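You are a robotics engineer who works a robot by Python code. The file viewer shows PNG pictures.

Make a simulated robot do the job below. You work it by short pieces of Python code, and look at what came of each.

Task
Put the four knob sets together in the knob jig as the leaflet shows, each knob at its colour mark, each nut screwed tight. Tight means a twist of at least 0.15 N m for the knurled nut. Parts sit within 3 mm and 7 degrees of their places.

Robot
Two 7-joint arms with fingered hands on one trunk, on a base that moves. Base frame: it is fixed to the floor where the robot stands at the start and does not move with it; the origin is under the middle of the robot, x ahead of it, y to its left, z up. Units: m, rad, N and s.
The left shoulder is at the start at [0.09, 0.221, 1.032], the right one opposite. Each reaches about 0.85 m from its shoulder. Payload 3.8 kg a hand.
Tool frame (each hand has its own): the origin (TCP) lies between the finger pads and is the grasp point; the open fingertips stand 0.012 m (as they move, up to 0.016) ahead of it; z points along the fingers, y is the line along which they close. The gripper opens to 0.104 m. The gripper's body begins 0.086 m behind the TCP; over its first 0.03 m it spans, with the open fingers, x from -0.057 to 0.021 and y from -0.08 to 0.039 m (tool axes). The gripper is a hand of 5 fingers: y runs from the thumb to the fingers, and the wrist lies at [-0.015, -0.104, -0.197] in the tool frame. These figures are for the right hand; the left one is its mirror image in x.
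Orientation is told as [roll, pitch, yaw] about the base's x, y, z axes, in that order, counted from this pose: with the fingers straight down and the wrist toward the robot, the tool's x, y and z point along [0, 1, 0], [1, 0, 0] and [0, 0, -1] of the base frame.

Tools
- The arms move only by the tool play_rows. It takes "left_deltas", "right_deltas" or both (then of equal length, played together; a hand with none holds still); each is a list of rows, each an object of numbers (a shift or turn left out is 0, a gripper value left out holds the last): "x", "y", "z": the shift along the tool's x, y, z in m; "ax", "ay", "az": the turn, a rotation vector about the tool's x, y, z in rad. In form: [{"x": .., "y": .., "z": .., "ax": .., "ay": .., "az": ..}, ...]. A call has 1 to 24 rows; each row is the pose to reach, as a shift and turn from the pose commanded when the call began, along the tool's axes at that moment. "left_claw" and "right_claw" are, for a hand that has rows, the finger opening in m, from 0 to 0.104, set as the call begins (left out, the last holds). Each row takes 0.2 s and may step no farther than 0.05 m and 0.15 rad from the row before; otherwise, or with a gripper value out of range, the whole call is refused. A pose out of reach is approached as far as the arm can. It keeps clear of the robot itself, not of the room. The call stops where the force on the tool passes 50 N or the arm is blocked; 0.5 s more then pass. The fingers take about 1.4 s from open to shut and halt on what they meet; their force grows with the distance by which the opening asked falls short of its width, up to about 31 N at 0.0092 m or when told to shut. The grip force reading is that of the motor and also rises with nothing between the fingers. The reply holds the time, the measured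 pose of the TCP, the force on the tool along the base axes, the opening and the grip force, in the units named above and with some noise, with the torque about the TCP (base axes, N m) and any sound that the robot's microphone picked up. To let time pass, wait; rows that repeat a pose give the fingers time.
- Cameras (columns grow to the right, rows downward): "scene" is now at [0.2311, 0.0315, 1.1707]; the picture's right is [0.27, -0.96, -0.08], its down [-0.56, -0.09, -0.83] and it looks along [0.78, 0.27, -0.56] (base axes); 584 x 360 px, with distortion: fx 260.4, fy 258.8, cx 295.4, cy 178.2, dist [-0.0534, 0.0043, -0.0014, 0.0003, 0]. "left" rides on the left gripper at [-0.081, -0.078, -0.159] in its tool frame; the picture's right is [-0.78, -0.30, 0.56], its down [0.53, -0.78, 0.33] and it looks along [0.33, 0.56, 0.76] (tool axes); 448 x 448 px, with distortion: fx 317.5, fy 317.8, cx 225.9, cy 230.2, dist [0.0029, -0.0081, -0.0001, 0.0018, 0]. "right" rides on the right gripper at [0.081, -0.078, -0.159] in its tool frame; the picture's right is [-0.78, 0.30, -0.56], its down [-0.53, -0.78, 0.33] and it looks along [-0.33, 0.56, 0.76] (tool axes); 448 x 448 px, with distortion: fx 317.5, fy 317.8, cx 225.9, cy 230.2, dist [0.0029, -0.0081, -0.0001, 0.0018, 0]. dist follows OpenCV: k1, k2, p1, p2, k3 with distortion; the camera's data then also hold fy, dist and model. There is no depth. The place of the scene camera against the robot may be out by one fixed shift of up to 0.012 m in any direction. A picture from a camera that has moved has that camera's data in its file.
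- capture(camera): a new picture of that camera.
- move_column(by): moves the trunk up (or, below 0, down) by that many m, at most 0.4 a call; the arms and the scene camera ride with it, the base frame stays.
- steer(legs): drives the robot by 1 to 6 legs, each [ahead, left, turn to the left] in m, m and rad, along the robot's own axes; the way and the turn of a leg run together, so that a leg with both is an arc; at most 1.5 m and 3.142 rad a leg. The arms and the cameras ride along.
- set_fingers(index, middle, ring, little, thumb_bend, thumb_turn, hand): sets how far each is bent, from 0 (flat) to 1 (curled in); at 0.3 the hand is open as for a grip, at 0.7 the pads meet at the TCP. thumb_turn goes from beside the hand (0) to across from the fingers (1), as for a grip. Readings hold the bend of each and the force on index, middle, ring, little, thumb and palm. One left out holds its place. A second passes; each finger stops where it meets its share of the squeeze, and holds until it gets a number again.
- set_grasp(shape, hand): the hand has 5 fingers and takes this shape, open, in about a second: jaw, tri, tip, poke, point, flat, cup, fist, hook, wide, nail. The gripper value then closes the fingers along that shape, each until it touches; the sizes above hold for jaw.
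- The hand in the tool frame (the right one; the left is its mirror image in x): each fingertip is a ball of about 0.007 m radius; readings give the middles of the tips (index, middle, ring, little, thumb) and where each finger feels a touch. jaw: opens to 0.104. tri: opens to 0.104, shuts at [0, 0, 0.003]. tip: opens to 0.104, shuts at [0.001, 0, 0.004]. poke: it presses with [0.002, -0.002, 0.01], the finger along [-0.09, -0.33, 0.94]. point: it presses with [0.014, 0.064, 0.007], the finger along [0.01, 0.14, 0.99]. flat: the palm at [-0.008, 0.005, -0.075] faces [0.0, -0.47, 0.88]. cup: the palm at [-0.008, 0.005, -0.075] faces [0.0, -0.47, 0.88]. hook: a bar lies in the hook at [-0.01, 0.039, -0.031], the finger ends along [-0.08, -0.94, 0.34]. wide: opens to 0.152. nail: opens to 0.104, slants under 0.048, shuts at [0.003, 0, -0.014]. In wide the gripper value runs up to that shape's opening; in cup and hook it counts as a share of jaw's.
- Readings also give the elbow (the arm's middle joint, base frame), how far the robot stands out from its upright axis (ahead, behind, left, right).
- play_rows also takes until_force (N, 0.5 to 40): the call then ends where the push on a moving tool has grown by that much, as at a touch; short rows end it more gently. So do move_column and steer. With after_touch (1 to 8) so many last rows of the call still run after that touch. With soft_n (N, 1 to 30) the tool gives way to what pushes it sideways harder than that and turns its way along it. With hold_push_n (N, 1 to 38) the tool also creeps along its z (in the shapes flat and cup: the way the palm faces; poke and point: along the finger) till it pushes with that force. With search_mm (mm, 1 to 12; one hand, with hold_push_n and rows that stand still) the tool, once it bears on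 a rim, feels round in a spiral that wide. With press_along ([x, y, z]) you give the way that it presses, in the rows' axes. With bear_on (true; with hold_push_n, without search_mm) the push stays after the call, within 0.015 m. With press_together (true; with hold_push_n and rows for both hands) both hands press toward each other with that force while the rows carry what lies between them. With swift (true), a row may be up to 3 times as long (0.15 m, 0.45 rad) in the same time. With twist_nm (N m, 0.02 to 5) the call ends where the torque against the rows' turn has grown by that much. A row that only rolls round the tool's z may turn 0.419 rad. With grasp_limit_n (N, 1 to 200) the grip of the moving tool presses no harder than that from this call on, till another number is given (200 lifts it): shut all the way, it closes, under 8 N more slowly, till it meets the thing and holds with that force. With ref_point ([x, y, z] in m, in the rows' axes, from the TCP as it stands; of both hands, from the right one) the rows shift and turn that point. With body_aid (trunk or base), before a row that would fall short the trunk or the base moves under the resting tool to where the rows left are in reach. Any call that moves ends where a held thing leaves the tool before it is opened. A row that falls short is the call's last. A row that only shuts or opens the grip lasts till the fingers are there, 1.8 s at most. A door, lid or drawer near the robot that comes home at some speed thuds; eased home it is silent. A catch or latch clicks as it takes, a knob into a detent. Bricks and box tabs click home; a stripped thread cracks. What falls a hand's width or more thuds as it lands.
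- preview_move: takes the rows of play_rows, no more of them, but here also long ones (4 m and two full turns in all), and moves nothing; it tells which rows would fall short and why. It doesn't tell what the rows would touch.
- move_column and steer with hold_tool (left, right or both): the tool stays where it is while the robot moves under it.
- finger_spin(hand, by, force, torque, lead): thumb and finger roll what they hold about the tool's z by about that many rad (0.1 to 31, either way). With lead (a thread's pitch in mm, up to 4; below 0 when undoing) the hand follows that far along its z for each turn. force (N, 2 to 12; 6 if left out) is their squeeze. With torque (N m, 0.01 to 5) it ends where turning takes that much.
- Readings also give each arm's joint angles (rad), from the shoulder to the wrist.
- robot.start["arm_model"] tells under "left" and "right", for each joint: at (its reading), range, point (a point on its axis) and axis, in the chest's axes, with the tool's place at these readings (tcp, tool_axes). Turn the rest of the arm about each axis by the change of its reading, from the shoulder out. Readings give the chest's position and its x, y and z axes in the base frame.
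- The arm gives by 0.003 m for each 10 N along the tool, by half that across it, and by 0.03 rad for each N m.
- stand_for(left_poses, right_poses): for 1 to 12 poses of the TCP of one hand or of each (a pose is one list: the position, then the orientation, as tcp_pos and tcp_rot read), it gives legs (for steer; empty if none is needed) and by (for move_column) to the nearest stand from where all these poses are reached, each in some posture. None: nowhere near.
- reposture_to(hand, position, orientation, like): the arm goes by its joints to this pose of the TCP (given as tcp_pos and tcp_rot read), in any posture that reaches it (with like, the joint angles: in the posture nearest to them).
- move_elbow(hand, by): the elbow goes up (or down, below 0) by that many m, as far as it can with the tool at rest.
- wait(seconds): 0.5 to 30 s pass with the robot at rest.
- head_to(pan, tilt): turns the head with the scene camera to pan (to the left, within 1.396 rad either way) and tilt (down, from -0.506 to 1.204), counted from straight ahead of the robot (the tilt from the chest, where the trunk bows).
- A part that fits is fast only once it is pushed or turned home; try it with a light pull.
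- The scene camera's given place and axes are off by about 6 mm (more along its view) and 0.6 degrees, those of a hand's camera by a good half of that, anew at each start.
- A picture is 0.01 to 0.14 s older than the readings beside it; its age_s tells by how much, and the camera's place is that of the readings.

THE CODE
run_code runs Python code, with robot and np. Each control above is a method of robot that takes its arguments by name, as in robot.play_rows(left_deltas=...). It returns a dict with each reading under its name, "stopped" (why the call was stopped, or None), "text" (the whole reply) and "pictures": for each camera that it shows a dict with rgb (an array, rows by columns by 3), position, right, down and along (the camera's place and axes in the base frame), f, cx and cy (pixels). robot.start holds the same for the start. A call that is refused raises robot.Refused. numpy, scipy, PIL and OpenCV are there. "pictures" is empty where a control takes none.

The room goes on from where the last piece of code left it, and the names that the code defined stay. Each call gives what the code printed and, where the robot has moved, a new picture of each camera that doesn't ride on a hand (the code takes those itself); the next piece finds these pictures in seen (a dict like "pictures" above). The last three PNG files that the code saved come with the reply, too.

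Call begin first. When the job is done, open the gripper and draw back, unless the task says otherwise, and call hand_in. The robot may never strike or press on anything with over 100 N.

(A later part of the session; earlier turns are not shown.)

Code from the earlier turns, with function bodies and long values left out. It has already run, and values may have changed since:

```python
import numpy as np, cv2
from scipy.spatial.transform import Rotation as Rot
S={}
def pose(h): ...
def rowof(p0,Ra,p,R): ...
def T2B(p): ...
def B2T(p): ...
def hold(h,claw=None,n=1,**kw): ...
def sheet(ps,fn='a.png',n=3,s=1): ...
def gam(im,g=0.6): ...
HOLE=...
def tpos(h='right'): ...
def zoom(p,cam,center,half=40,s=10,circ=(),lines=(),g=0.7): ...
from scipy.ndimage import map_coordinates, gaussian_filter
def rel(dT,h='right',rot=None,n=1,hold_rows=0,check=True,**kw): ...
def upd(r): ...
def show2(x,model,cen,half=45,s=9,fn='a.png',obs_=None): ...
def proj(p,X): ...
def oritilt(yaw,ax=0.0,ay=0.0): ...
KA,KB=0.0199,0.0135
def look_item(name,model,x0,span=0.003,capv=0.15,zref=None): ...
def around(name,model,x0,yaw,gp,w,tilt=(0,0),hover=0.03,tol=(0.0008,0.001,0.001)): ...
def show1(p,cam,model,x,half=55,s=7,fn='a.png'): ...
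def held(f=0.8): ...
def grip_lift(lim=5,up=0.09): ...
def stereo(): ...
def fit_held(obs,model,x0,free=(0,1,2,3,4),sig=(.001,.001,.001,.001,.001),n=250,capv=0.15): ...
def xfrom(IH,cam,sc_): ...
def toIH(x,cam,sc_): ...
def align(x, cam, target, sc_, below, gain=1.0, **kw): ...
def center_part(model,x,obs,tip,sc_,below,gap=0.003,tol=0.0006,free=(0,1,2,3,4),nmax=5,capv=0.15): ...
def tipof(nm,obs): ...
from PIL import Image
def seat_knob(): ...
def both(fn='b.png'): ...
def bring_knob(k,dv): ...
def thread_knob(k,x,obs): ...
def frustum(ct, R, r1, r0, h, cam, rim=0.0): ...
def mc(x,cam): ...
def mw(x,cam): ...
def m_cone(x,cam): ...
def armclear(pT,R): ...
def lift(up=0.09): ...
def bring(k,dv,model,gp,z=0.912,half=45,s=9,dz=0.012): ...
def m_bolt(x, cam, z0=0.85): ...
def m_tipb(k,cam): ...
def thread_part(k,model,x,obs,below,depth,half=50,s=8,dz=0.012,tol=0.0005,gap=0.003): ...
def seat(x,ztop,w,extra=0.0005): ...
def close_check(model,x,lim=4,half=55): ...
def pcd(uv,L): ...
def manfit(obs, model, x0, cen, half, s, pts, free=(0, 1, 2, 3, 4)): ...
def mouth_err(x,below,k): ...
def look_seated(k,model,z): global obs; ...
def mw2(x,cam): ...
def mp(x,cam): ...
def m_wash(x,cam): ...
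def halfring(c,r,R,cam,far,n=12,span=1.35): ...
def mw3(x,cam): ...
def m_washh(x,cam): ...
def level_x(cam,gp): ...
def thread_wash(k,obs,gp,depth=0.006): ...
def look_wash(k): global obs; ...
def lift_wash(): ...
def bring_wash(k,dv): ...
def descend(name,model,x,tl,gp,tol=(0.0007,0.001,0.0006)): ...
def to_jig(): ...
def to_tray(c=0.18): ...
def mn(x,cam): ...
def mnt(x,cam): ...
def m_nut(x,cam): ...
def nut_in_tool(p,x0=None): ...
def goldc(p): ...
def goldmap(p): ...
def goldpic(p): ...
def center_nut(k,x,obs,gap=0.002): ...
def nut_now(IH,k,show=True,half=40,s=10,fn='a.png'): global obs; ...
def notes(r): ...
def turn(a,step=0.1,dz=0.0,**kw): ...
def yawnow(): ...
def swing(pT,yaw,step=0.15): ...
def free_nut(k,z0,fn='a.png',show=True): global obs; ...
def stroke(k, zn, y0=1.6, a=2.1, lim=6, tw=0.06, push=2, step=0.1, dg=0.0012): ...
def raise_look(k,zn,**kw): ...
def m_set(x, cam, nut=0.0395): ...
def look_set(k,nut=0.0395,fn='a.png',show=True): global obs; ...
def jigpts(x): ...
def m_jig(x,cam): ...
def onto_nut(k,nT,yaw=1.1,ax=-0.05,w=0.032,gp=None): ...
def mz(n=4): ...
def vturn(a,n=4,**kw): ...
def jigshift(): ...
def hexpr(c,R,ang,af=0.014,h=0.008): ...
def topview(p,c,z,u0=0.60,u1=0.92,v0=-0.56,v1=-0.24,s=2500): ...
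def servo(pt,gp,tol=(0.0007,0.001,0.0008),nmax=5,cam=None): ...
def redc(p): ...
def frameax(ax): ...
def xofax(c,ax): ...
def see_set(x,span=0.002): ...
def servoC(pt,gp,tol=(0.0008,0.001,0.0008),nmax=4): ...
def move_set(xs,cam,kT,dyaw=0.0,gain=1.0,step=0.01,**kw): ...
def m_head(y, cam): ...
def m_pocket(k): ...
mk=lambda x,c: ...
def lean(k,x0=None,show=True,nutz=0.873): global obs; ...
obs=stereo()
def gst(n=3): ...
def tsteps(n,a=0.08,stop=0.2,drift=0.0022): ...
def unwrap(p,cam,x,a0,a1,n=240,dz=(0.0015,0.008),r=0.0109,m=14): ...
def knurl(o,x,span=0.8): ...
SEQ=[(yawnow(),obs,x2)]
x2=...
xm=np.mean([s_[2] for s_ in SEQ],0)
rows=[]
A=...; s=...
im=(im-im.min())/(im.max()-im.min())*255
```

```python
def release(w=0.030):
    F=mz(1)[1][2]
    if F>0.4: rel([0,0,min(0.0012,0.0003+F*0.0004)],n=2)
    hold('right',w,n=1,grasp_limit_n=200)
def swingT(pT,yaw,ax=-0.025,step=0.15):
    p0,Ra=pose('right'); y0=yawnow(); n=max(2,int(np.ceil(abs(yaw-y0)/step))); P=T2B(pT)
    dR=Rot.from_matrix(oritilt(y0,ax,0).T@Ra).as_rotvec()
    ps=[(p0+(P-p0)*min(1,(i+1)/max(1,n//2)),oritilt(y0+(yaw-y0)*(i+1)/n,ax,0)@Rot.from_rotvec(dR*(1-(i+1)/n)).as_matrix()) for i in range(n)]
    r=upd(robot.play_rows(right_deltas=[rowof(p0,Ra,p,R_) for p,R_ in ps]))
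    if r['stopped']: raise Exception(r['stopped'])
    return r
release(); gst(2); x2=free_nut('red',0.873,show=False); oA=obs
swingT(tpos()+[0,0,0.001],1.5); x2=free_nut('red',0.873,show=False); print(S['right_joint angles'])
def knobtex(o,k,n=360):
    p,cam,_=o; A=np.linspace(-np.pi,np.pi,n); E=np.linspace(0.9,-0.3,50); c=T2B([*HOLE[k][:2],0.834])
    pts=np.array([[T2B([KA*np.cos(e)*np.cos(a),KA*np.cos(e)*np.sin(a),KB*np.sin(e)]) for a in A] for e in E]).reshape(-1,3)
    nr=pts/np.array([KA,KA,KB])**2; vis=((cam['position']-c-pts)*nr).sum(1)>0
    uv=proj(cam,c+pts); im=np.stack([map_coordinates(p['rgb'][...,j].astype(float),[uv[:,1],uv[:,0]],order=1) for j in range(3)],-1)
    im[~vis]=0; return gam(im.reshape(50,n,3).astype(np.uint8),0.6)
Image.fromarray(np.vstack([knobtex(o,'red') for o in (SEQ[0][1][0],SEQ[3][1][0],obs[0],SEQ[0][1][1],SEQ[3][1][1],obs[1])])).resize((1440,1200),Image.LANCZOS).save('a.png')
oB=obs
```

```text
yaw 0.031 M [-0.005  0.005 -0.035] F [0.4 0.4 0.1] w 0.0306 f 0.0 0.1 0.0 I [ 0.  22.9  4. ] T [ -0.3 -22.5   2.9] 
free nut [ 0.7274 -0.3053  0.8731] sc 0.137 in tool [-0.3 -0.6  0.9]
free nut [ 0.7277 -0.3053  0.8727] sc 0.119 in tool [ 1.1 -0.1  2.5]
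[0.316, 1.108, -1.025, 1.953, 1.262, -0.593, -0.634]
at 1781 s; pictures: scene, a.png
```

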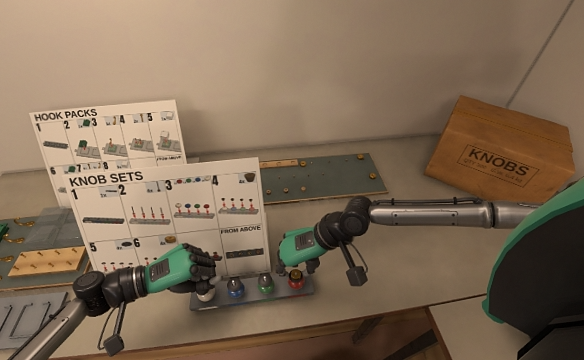

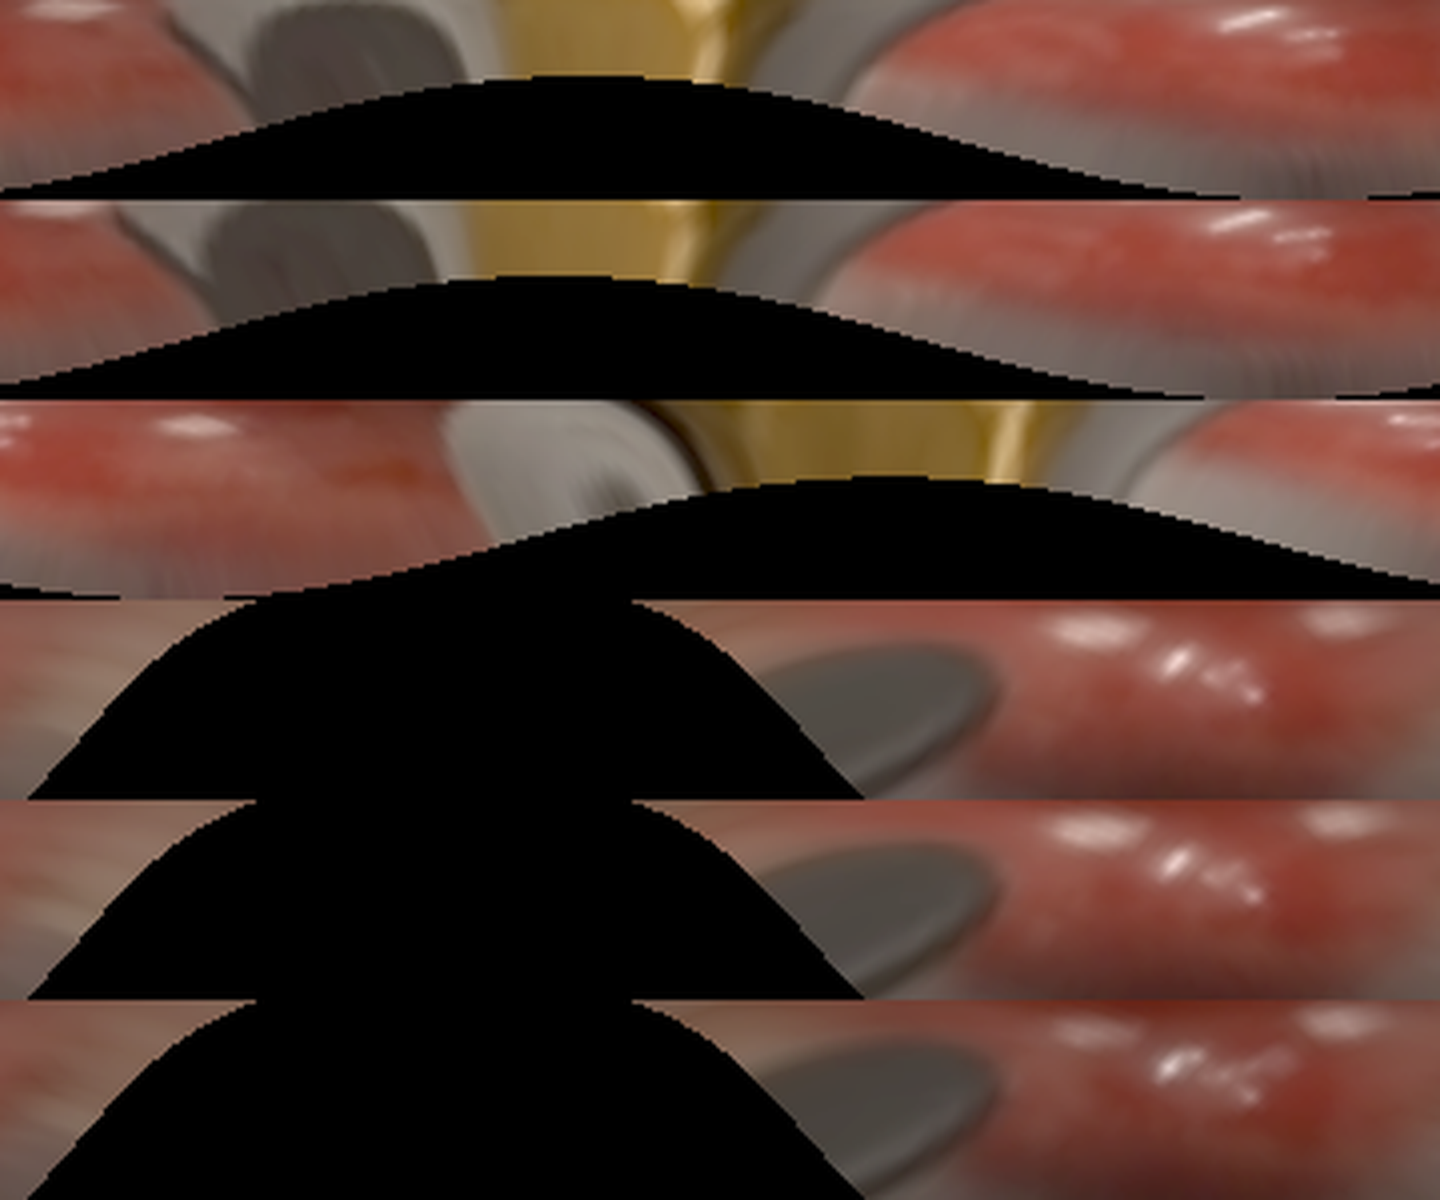

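```python
GP=np.array([0.0,-0.0004,0.0012])
NR=np.r_[0.7275,-0.3054,0.873]
onto_nut('red',NR,yaw=1.5,ax=-0.025,w=0.030,gp=GP); print('zero',mz(10))
r=hold('right',0.015,n=3,grasp_limit_n=5); gst(1); hold('right',0.015,n=1,grasp_limit_n=9); gst(2)
tsteps(10,a=0.12,stop=0.09); x2=free_nut('red',0.873)
```

```text
nut - wanted, tool mm [-0.3  0.7  0.3] 1
zero (array([-0.003, -0.004, -0.006]), array([-0.1,  0. ,  0.1]))
yaw 1.496 M [ 0.04  0.   -0.02] F [ 0.3 -0.3 -0.3] w 0.0189 f 3.7 0.0 3.5 I [-0.5 16.   4.3] T [ -0.1 -16.1   2.7]  [[0.0005, 0.0114, 0.0044], -, -, -, [0.0002, -0.0102, 0.0028]]
yaw 1.496 M [ 0.04   0.005 -0.025] F [0.  0.1 0.2] w 0.0192 f 8.2 0.1 7.9 I [ 0.4 15.2  4.4] T [  0.1 -15.8   2.2]  [[0.0007, 0.0101, 0.0039], -, -, -, [0.0007, -0.0109, 0.0033]]
yaw 1.376 M [-0.01  -0.013  0.003] F [-0.1  0.3  0.2] w 0.0179 f 8.4 0.0 8.3 I [ 0.4 15.2  4.4] T [  0.1 -15.9   2.4]  [[0.0007, 0.0105, 0.0038], -, -, -, [-0.0007, -0.0097, 0.003]]
yaw 1.259 M [-0.003 -0.003  0.027] F [-0.3 -0.2  0.5] w 0.0155 f 8.2 0.0 8.5 I [ 0.  15.1  3.7] T [ -0.3 -15.1   2.9]  [[0.0003, 0.0104, 0.0034], -, -, -, [0.0001, -0.0098, 0.0039]]
yaw 1.142 M [ 0.013 -0.023  0.043] F [-0.2 -0.1  0.7] w 0.0169 f 5.7 0.1 5.6 I [ 1.5 16.   3.9] T [  0.9 -16.7   3.3]  [[0.0, 0.0113, 0.0042], -, -, -, [0.0015, -0.0105, 0.0031]]
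yaw 1.019 M [-0.01  -0.007  0.047] F [-0.3 -0.3 -0.1] w 0.0162 f 5.5 0.0 5.8 I [ 1.5 16.   3.9] T [  0.9 -16.7   3.3]  [[0.0007, 0.0116, 0.0042], -, -, -, [0.0004, -0.0102, 0.0037]]
yaw 0.904 M [-0.02   0.     0.053] F [-0.2 -0.2  0.4] w 0.0166 f 5.2 0.0 5.9 I [ 0.5 14.8  3.9] T [  0.9 -16.7   3.3]  [[-0.0001, 0.0112, 0.0042], -, -, -, [0.0006, -0.0109, 0.0024]]
yaw 0.784 M [-0.017 -0.02   0.067] F [-0.1 -0.7  0.6] w 0.0167 f 5.5 0.1 5.9 I [ 0.5 14.8  3.9] T [  0.9 -16.7   3.3]  [[-0.0016, 0.0111, 0.0041], -, -, -, [0.0014, -0.0108, 0.0026]]
yaw 0.659 M [0.007 0.017 0.07 ] F [-0.6 -0.6  0.5] w 0.0168 f 7.6 0.0 8.0 I [ 0.9 15.   3.7] T [ -0.6 -15.6   3.4]  [[-0.0007, 0.0106, 0.0039], -, -, -, [0.0007, -0.0106, 0.0027]]
yaw 0.541 M [-0.01   0.003  0.067] F [-0.1 -0.6  0.4] w 0.0171 f 7.0 0.1 8.1 I [-0.1 14.7  4.5] T [  0.1 -16.1   2.8]  [[0.0007, 0.0112, 0.0036], -, -, -, [0.0015, -0.0116, 0.0036]]
yaw 0.42 M [-0.007  0.013  0.06 ] F [ 0.3 -1.7  0.3] w 0.0163 f 2.7 0.0 4.3 I [-0.1 15.5  3.9] T [  0.1 -16.1   2.8]  [[0.0005, 0.011, 0.004], -, -, -, [0.0018, -0.01, 0.0019]]
yaw 0.299 M [-0.027  0.01   0.033] F [ 0.2 -0.7  0.5] w 0.0169 f 2.8 0.0 3.3 I [ 0.  15.7  4.4] T [  0.6 -15.9   3.5]  [[0.001, 0.0106, 0.0044], -, -, -, [0.0009, -0.0093, 0.0021]]
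free nut [ 0.7273 -0.3022  0.8727] sc 0.114 in tool [3.1 0.7 1.8]
at 1817 s; pictures: scene, a.png
```

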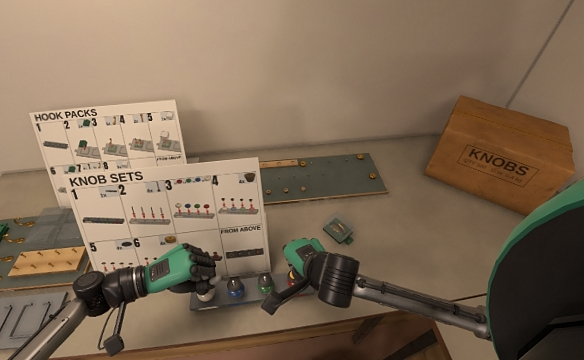

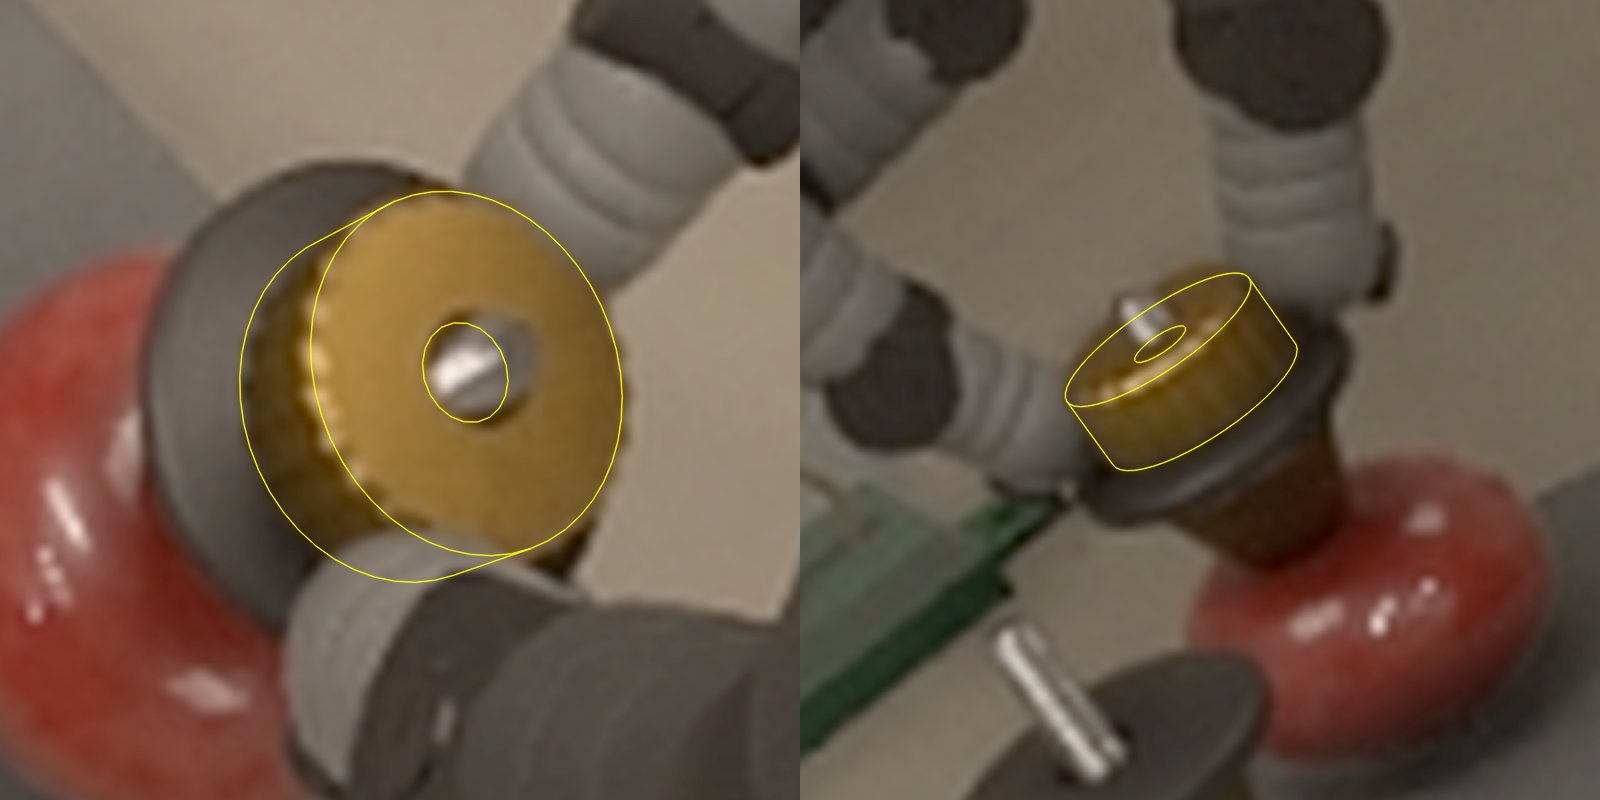

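```python
rel(B2T(pose('right')[1]@np.array([-0.0015,0,-0.0004])),n=3); hold('right',0.030,n=1,grasp_limit_n=200); gst(2); x2=free_nut('red',0.873,show=False)
swingT(np.r_[NR[:2],0.8755],1.5); x2=free_nut('red',0.873,fn='b.png')
Image.fromarray(np.vstack([knobtex(o,'red') for o in (oB[0],obs[0],oB[1],obs[1])])).resize((1440,800),Image.LANCZOS).save('a.png')
oC=obs; print(jigshift()[0])
```

```text
yaw 0.296 M [-0.015 -0.02   0.01 ] F [-0.2 -0.1  0.3] w 0.0279 f 0.0 0.1 0.0 I [ 0.3 21.9  4.1] T [ -0.3 -23.    2.8] 
free nut [ 0.7273 -0.3054  0.873 ] sc 0.143 in tool [1.1 0.1 1.6]
free nut [ 0.7273 -0.3057  0.873 ] sc 0.117 in tool [ 0.6 -1.2  2.1]
[-0.   0.4 -0. ]
at 1823 s; pictures: scene, b.png, a.png
```

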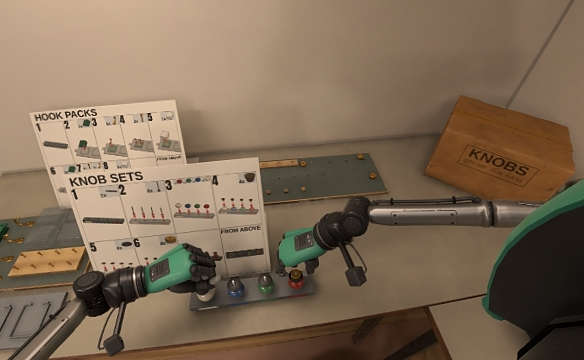

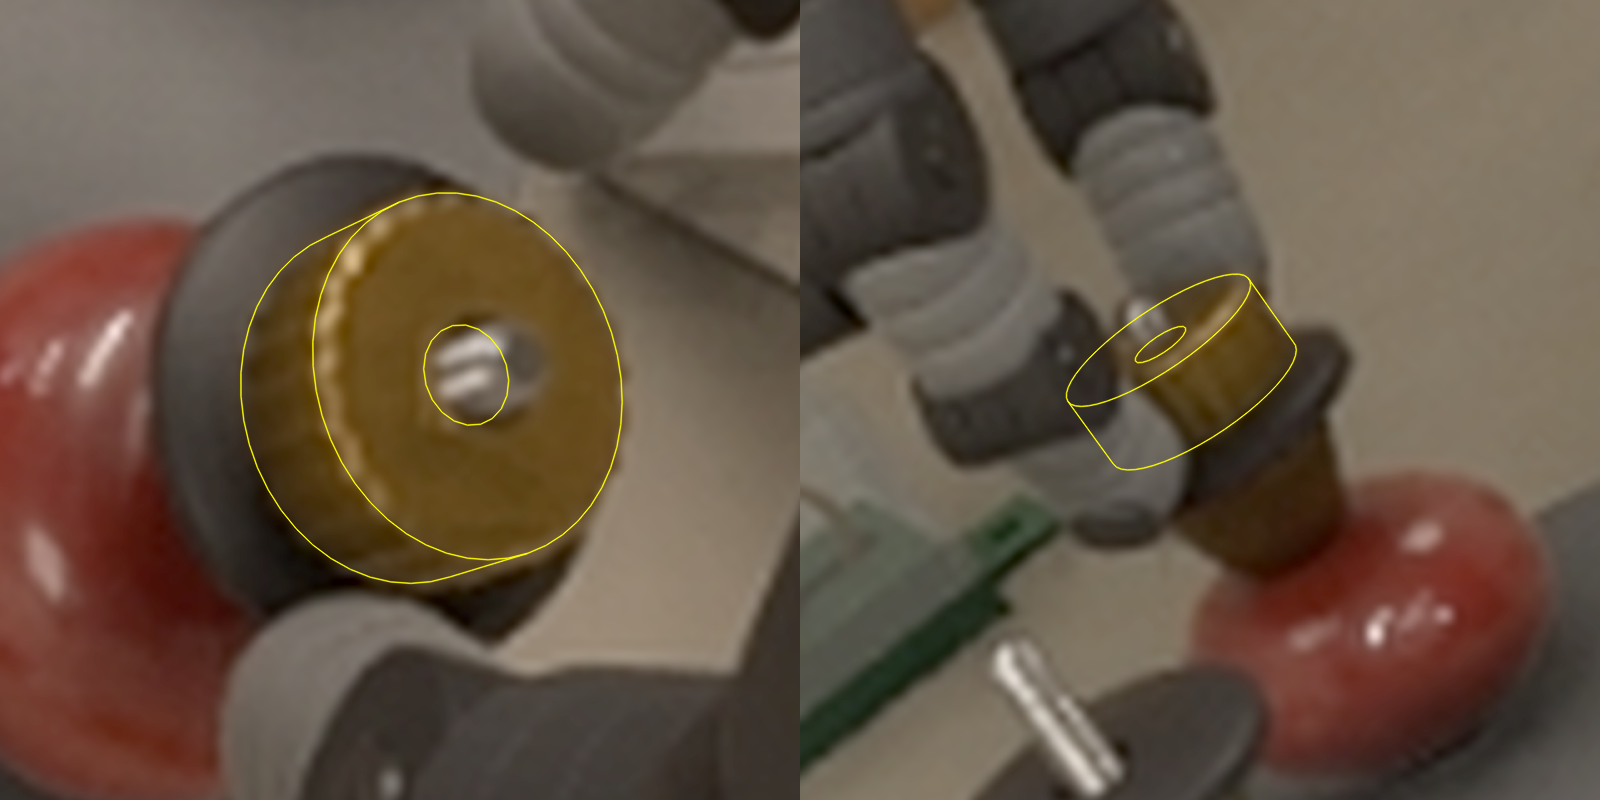

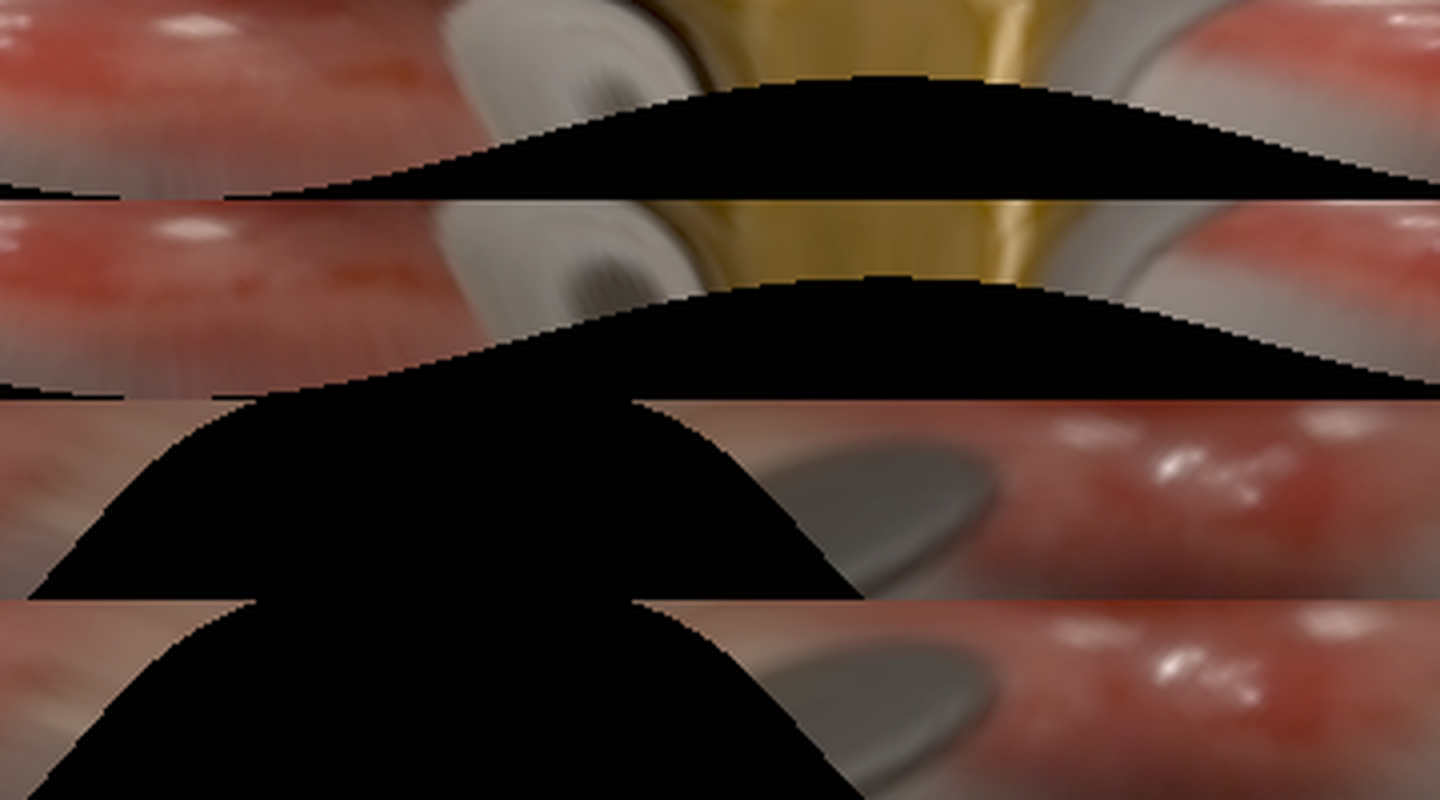

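```python
def nutvis(k,z=0.873):
    global obs
    obs=stereo(); x2,sc=fit_held(obs,m_nut,np.r_[HOLE[k][:2],z,0,0],free=(0,1,2),sig=(.0012,.0012,.0007),n=100,capv=0.2)
    return x2,toIH(x2,obs[0][1],12)[0],sc
def touchpts():
    l=[l for l in S['text'].split('\n') if l.startswith('right_touch')]
    return eval(l[0][13:].replace('-,','None,').replace(' -]',' None]')) if l else [None]*5
def tsteps2(k,n,a=0.1,stop=0.2,drift=0.0018,nm=3,z=0.873,ymin=-0.3):
    log=[]
    for i in range(n):
        if yawnow()-a<ymin: return 'range',log
        r=vturn(a,n=2); M,F=mz(nm); f=S['right_finger forces']; x,ih,sc=nutvis(k,z); tp=touchpts()
        print('yaw %.2f Mz %.3f'%(yawnow(),M[2]),'Mxy',M[:2],'F',F,'f',f[0],f[4],'nut in tool',np.round(ih*1000,1),'off',np.round((x[:2]-HOLE[k][:2])*1000,1),round(x[2],4),'tz',[round(t[2]*1000,1) if t else None for t in (tp[0],tp[4])],r['stopped'] or '',[l for l in notes(r) if 'joints allow' not in l] or '')
        log.append((yawnow(),M[2],f[0],f[4]))
        if r['stopped']: return 'stopped',log
        if M[2]>=stop: return 'torque',log
        if min(f[0],f[4])<2: return 'weak',log
        if abs(ih[0])>drift: return 'drift',log
    return 'n',log
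onto_nut('red',NR,yaw=1.5,ax=-0.025,w=0.030,gp=GP)
r=hold('right',0.010,n=3,grasp_limit_n=5); gst(1); rel([0,0,-0.0006],n=2); hold('right',0.010,n=1,grasp_limit_n=9); gst(1); hold('right',0.010,n=1,grasp_limit_n=13); gst(2)
x,ih,sc=nutvis('red'); print(x,ih)
if abs(ih[0])<0.0015: print(tsteps2('red',5,a=0.1,stop=0.12)[0])
show2(x,m_nut,T2B(x[:3]-[0,0,0.008]),half=40,s=10)
```

```text
nut - wanted, tool mm [ 0.2 -0.   0.3] 3
yaw 1.501 M [-0.01  0.    0.03] F [ 0.2 -0.2  1.7] w 0.0151 f 5.8 0.1 4.9 I [ 1.  14.4  4.3] T [  0.8 -17.1   2.8]  [[0.0013, 0.0111, 0.0049], -, -, -, [0.0004, -0.0115, 0.0038]]
yaw 1.501 M [ 0.02  0.03 -0.03] F [0.2 0.3 1.8] w 0.0142 f 10.7 0.1 8.7 I [ 0.7 14.3  3.7] T [  0.4 -16.4   2.2]  [[0.0006, 0.0111, 0.006], -, -, -, [0.0003, -0.0118, 0.0036]]
yaw 1.501 M [ 0.06 -0.01  0.01] F [0.3 0.6 1.5] w 0.0143 f 13.8 0.1 12.1 I [ 3.  13.6  3.9] T [  0.4 -16.4   2.2]  [[0.002, 0.0108, 0.0057], -, -, -, [0.0002, -0.0114, 0.0026]]
[ 0.727  -0.3052  0.8729  0.      0.    ] [ 0.0009 -0.0008  0.001 ]
yaw 1.41 Mz 0.047 Mxy [ 0.023 -0.007] F [0.5 0.  0.7] f 14.6 13.0 nut in tool [ 1.  -0.4  1.7] off [-0.9  1. ] 0.8726 tz [4.2, 2.7]  
yaw 1.30 Mz 0.063 Mxy [ 0.04  -0.007] F [0.6 0.6 1.1] f 15.6 12.4 nut in tool [ 0.9 -0.9  1.6] off [-0.5  0.6] 0.8725 tz [6.3, 3.2]  
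yaw 1.21 Mz 0.113 Mxy [ 0.023 -0.003] F [1.3 0.2 1.1] f 15.2 12.5 nut in tool [ 1.5 -0.9  1.7] off [-1.4  0.8] 0.8727 tz [5.2, 2.6]  
yaw 1.10 Mz 0.117 Mxy [ 0.053 -0.007] F [1.1 0.3 3. ] f 16.1 12.7 nut in tool [ 1.5 -1.   1.4] off [-0.6  1.1] 0.8727 tz [5.8, 3.2]  
yaw 1.01 Mz 0.113 Mxy [ 0.05  -0.003] F [1.1 0.1 3.3] f 16.2 12.9 nut in tool [ 1.2 -0.7  1.4] off [-0.4  1.3] 0.8729 tz [5.9, 3.1]  
n
at 1848 s; pictures: scene, a.png
```

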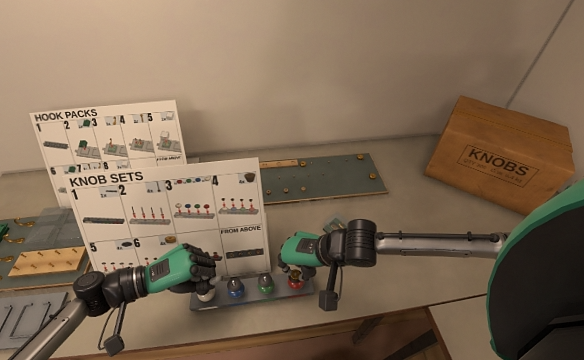

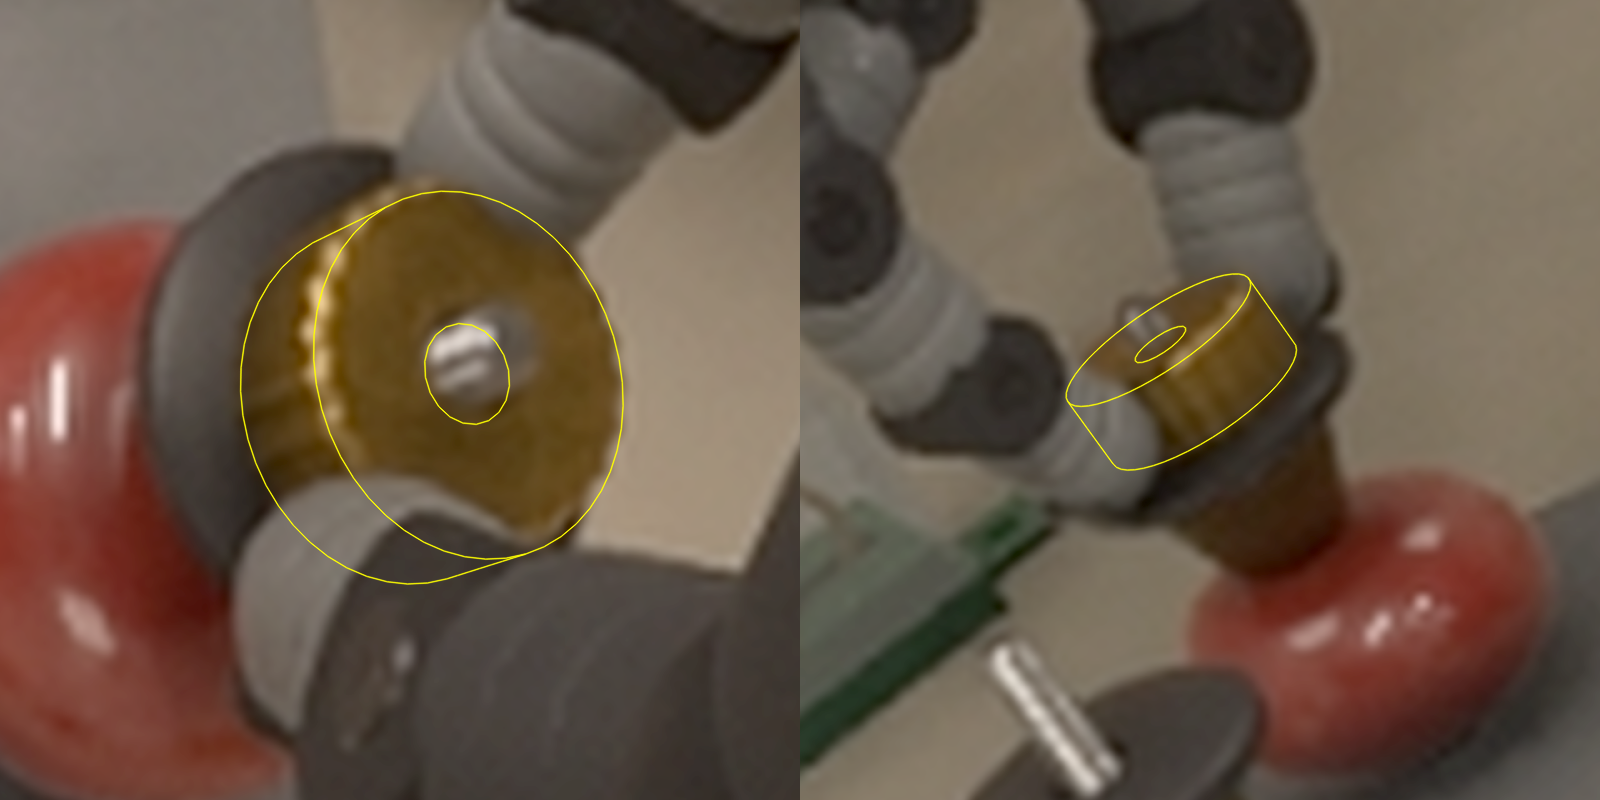

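```python
rel([0,0,0.0006],n=2); gst(2)
print(tsteps2('red',8,a=0.1,stop=0.2,drift=0.0024)[0])
x,ih,sc=nutvis('red');show2(x,m_nut,T2B(x[:3]-[0,0,0.008]),half=40,s=10); gst(2)
```

```text
yaw 1.007 M [ 0.035 -0.025  0.15 ] F [1.4 0.3 1.2] w 0.0147 f 14.8 0.1 12.7 I [ 3.  13.6  3.9] T [  1.6 -16.4   3.4]  [[0.0015, 0.0117, 0.0059], -, -, -, [0.0021, -0.0111, 0.0031]]
yaw 0.90 Mz 0.153 Mxy [ 0.06 -0.03] F [1.4 0.4 1.2] f 15.5 12.9 nut in tool [ 0.8 -1.1  1.8] off [-0.4  0.6] 0.8728 tz [6.3, 3.1]  
yaw 0.81 Mz 0.130 Mxy [ 0.057 -0.033] F [2.  0.1 0.9] f 15.0 12.5 nut in tool [ 1.2 -1.1  1.5] off [-0.9  0.9] 0.8728 tz [6.1, 1.7]  
yaw 0.70 Mz 0.127 Mxy [ 0.047 -0.027] F [ 1.1 -0.2  1. ] f 14.8 13.0 nut in tool [ 1.  -1.2  1.6] off [-0.6  0.5] 0.8729 tz [5.5, 2.5]  
yaw 0.60 Mz 0.140 Mxy [ 0.043 -0.017] F [ 0.8 -0.5  0.7] f 15.0 13.1 nut in tool [ 0.9 -1.3  1.6] off [-0.6  0.3] 0.8729 tz [4.9, 2.5]  
yaw 0.51 Mz 0.143 Mxy [ 0.03  -0.023] F [ 0.9 -0.8  1.2] f 14.9 13.3 nut in tool [ 1.3 -1.   1.4] off [-0.2  0.6] 0.873 tz [4.9, 3.6]  
yaw 0.40 Mz 0.053 Mxy [ 0.013 -0.03 ] F [-0.4  2.2  0.3] f 13.5 11.4 nut in tool [-4.  -1.5  1.2] off [ 0.5 -3.4] 0.8735 tz [6.2, 2.9]  
drift
yaw 0.403 M [ 0.02  -0.065  0.005] F [0.3 0.9 2.3] w 0.014 f 9.6 0.1 8.5 I [ 0.4 13.6  4.3] T [ -0.1 -15.6   2.7]  [[-0.0024, 0.0107, 0.0071], -, -, -, [-0.0008, -0.011, 0.0032]]
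at 1868 s; pictures: scene, a.png
```

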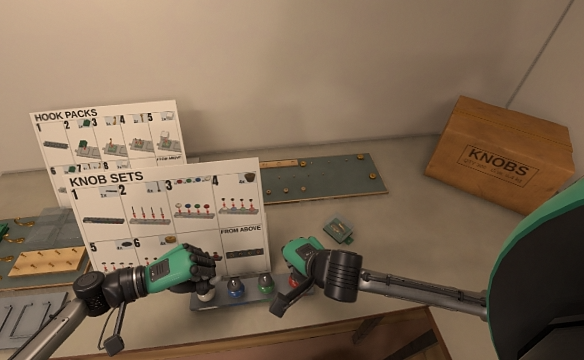

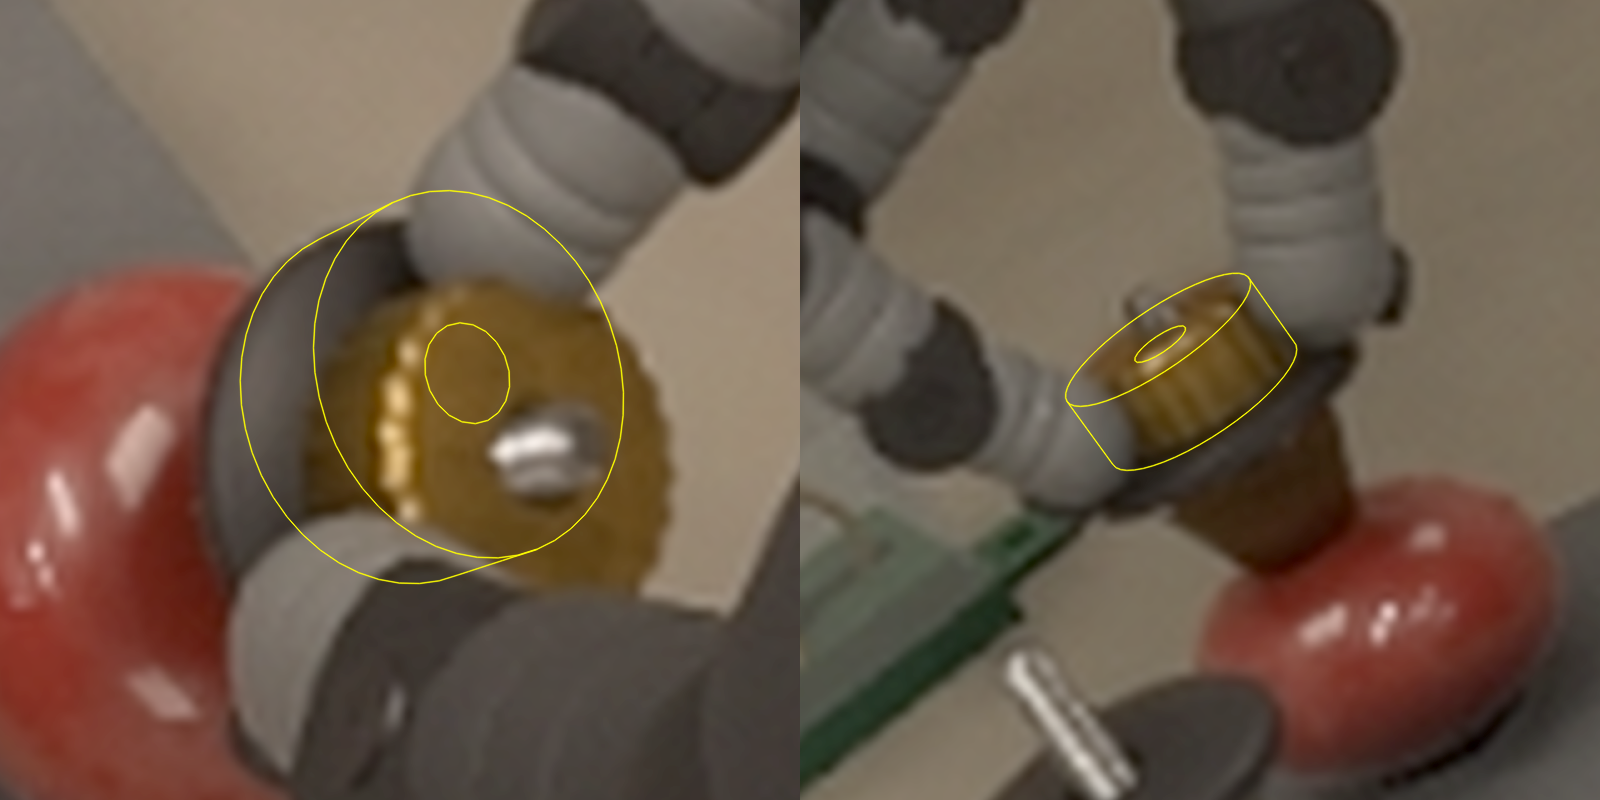

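```python
r=upd(robot.play_rows(right_deltas=[{'x':0.001,'z':-0.0005},{'x':0.0015,'z':-0.001},{'x':0.0015,'z':-0.001}],right_claw=0.030,grasp_limit_n=200)); print(notes(r)); gst(2)
x,ih,sc=nutvis('red'); print(x,ih,sc); show2(x,m_nut,T2B(x[:3]-[0,0,0.012]),half=50,s=8)
```

```text
["right joints allow a turn about the tool's z of: [1.396, -4.712]"]
yaw 0.404 M [0.    0.01  0.005] F [-0.1 -0.   0.1] w 0.0289 f 0.0 0.0 0.1 I [-0.1 22.2  4.7] T [  0.  -23.3   3.1] 
[ 0.7275 -0.3053  0.873   0.      0.    ] [-0.0018 -0.0004  0.0016] 0.13778624499171865
at 1870 s; pictures: scene, a.png
```

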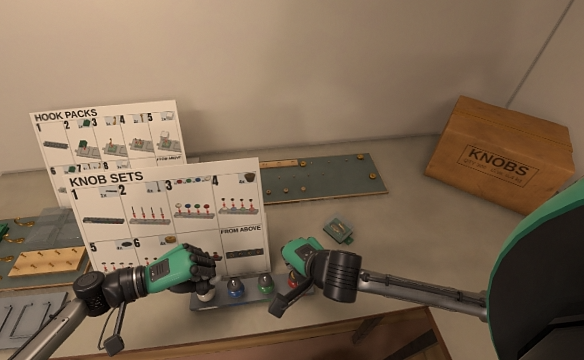

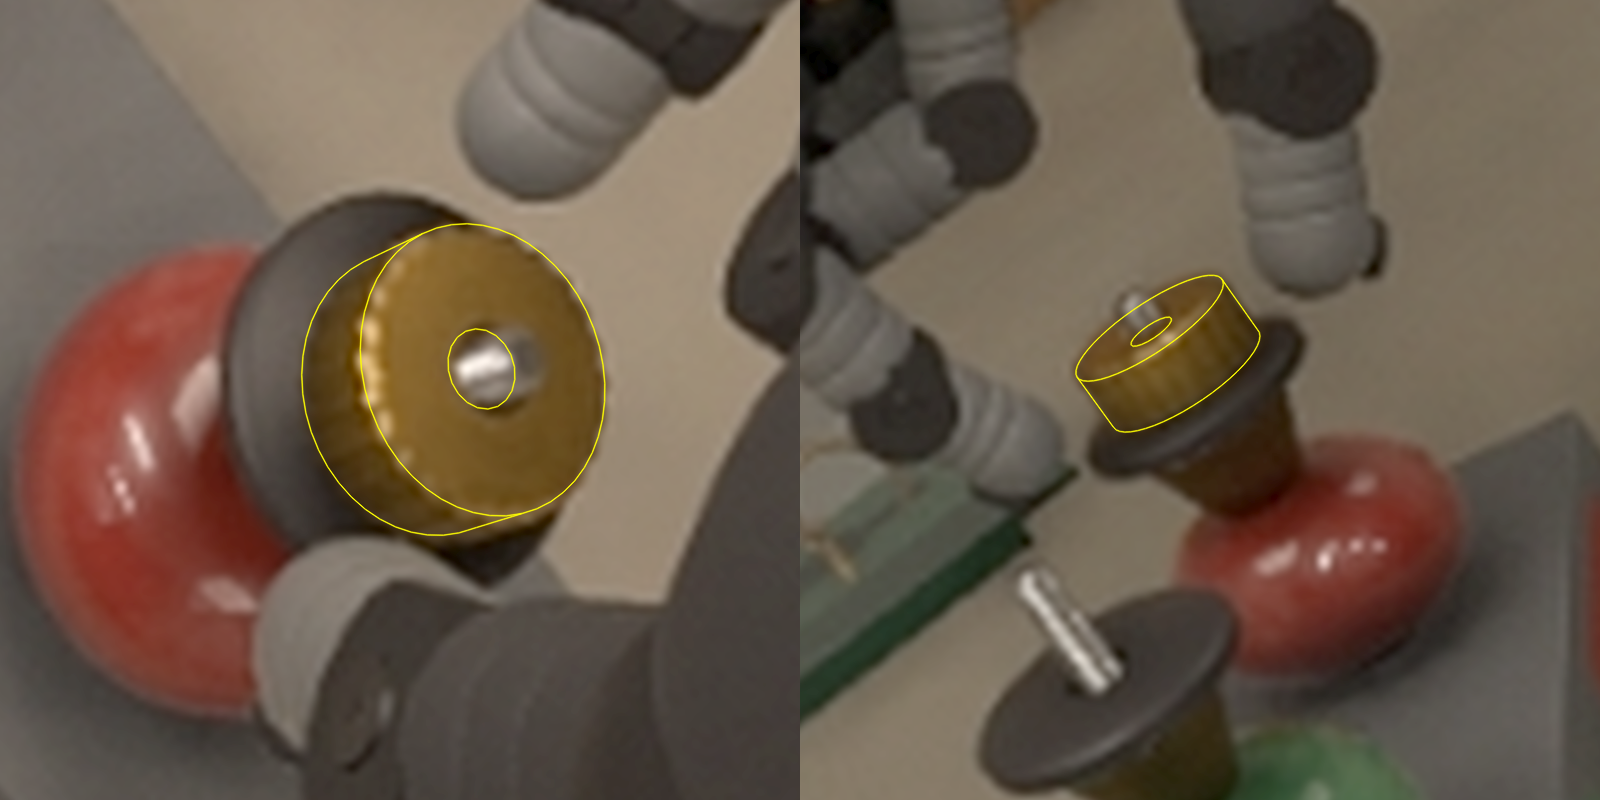

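```python
AX=-0.07; GP=np.array([0.0,-0.0004,0.0009])
swingT(np.r_[NR[:2],0.8755],1.0,ax=AX)
onto_nut('red',NR,yaw=1.0,ax=AX,w=0.030,gp=GP); x,ih,sc=nutvis('red'); print('open',np.round(ih*1000,1))
def chk(k,z=0.873):
    gst(2); x,ih,sc=nutvis(k,z); print('    nut in tool',np.round(ih*1000,1),'off',np.round((x[:2]-HOLE[k][:2])*1000,1),round(x[2],4),round(sc,3)); return x,ih
for lim in (5,10,14,17):
    r=hold('right',0.007,n=3 if lim==5 else 1,grasp_limit_n=lim); x,ih=chk('red')
    if abs(ih[0])>0.0016 or r['stopped']: print('open',r['stopped']); hold('right',0.030,n=1,grasp_limit_n=200); break
show2(x,m_nut,T2B(x[:3]-[0,0,0.008]),half=40,s=10)
```

```text
nut - wanted, tool mm [-0.1  0.2 -0.3] 5
open [-0.1 -0.5  0.8]
yaw 0.996 M [-0.025  0.01   0.005] F [ 0.1 -0.4 -0.1] w 0.0203 f 4.0 0.1 4.5 I [ 1.5 14.6  4.1] T [  0.1 -17.9   2.2]  [[0.0008, 0.0105, 0.0033], -, -, -, [0.0005, -0.0116, 0.0037]]
    nut in tool [ 0.7 -0.4  0.6] off [-0.5  0.2] 0.8729 0.101
yaw 0.996 M [-0.04   0.025 -0.005] F [-0.   0.1  0.9] w 0.0167 f 3.5 0.0 4.7 I [-0.1 15.   4.2] T [  0.  -16.9   3.3]  [[0.0012, 0.0103, 0.0038], -, -, -, [-0.0009, -0.0121, 0.0054]]
    nut in tool [ 0.  -0.7  1. ] off [-0.1 -0.5] 0.8729 0.101
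yaw 0.996 M [-0.01   0.    -0.015] F [ 0.  -0.4  1.4] w 0.0142 f 5.7 0.0 6.8 I [-0.1 15.   4.2] T [ -0.1 -16.    3.4]  [[0.0011, 0.0095, 0.0045], -, -, -, [-0.0006, -0.0105, 0.0049]]
    nut in tool [ 0.1 -0.2  1.2] off [ 0. -0.] 0.873 0.096
yaw 0.997 M [-0.045  0.     0.015] F [-0.  -0.3  1. ] w 0.0159 f 7.2 0.0 8.5 I [-0.1 13.9  3.7] T [ -0.7 -15.9   3.2]  [[0.0019, 0.0098, 0.0044], -, -, -, [-0.0012, -0.0123, 0.0047]]
    nut in tool [ 0.3 -0.5  1.1] off [-0.2 -0.2] 0.873 0.096
at 1888 s; pictures: scene, a.png
```

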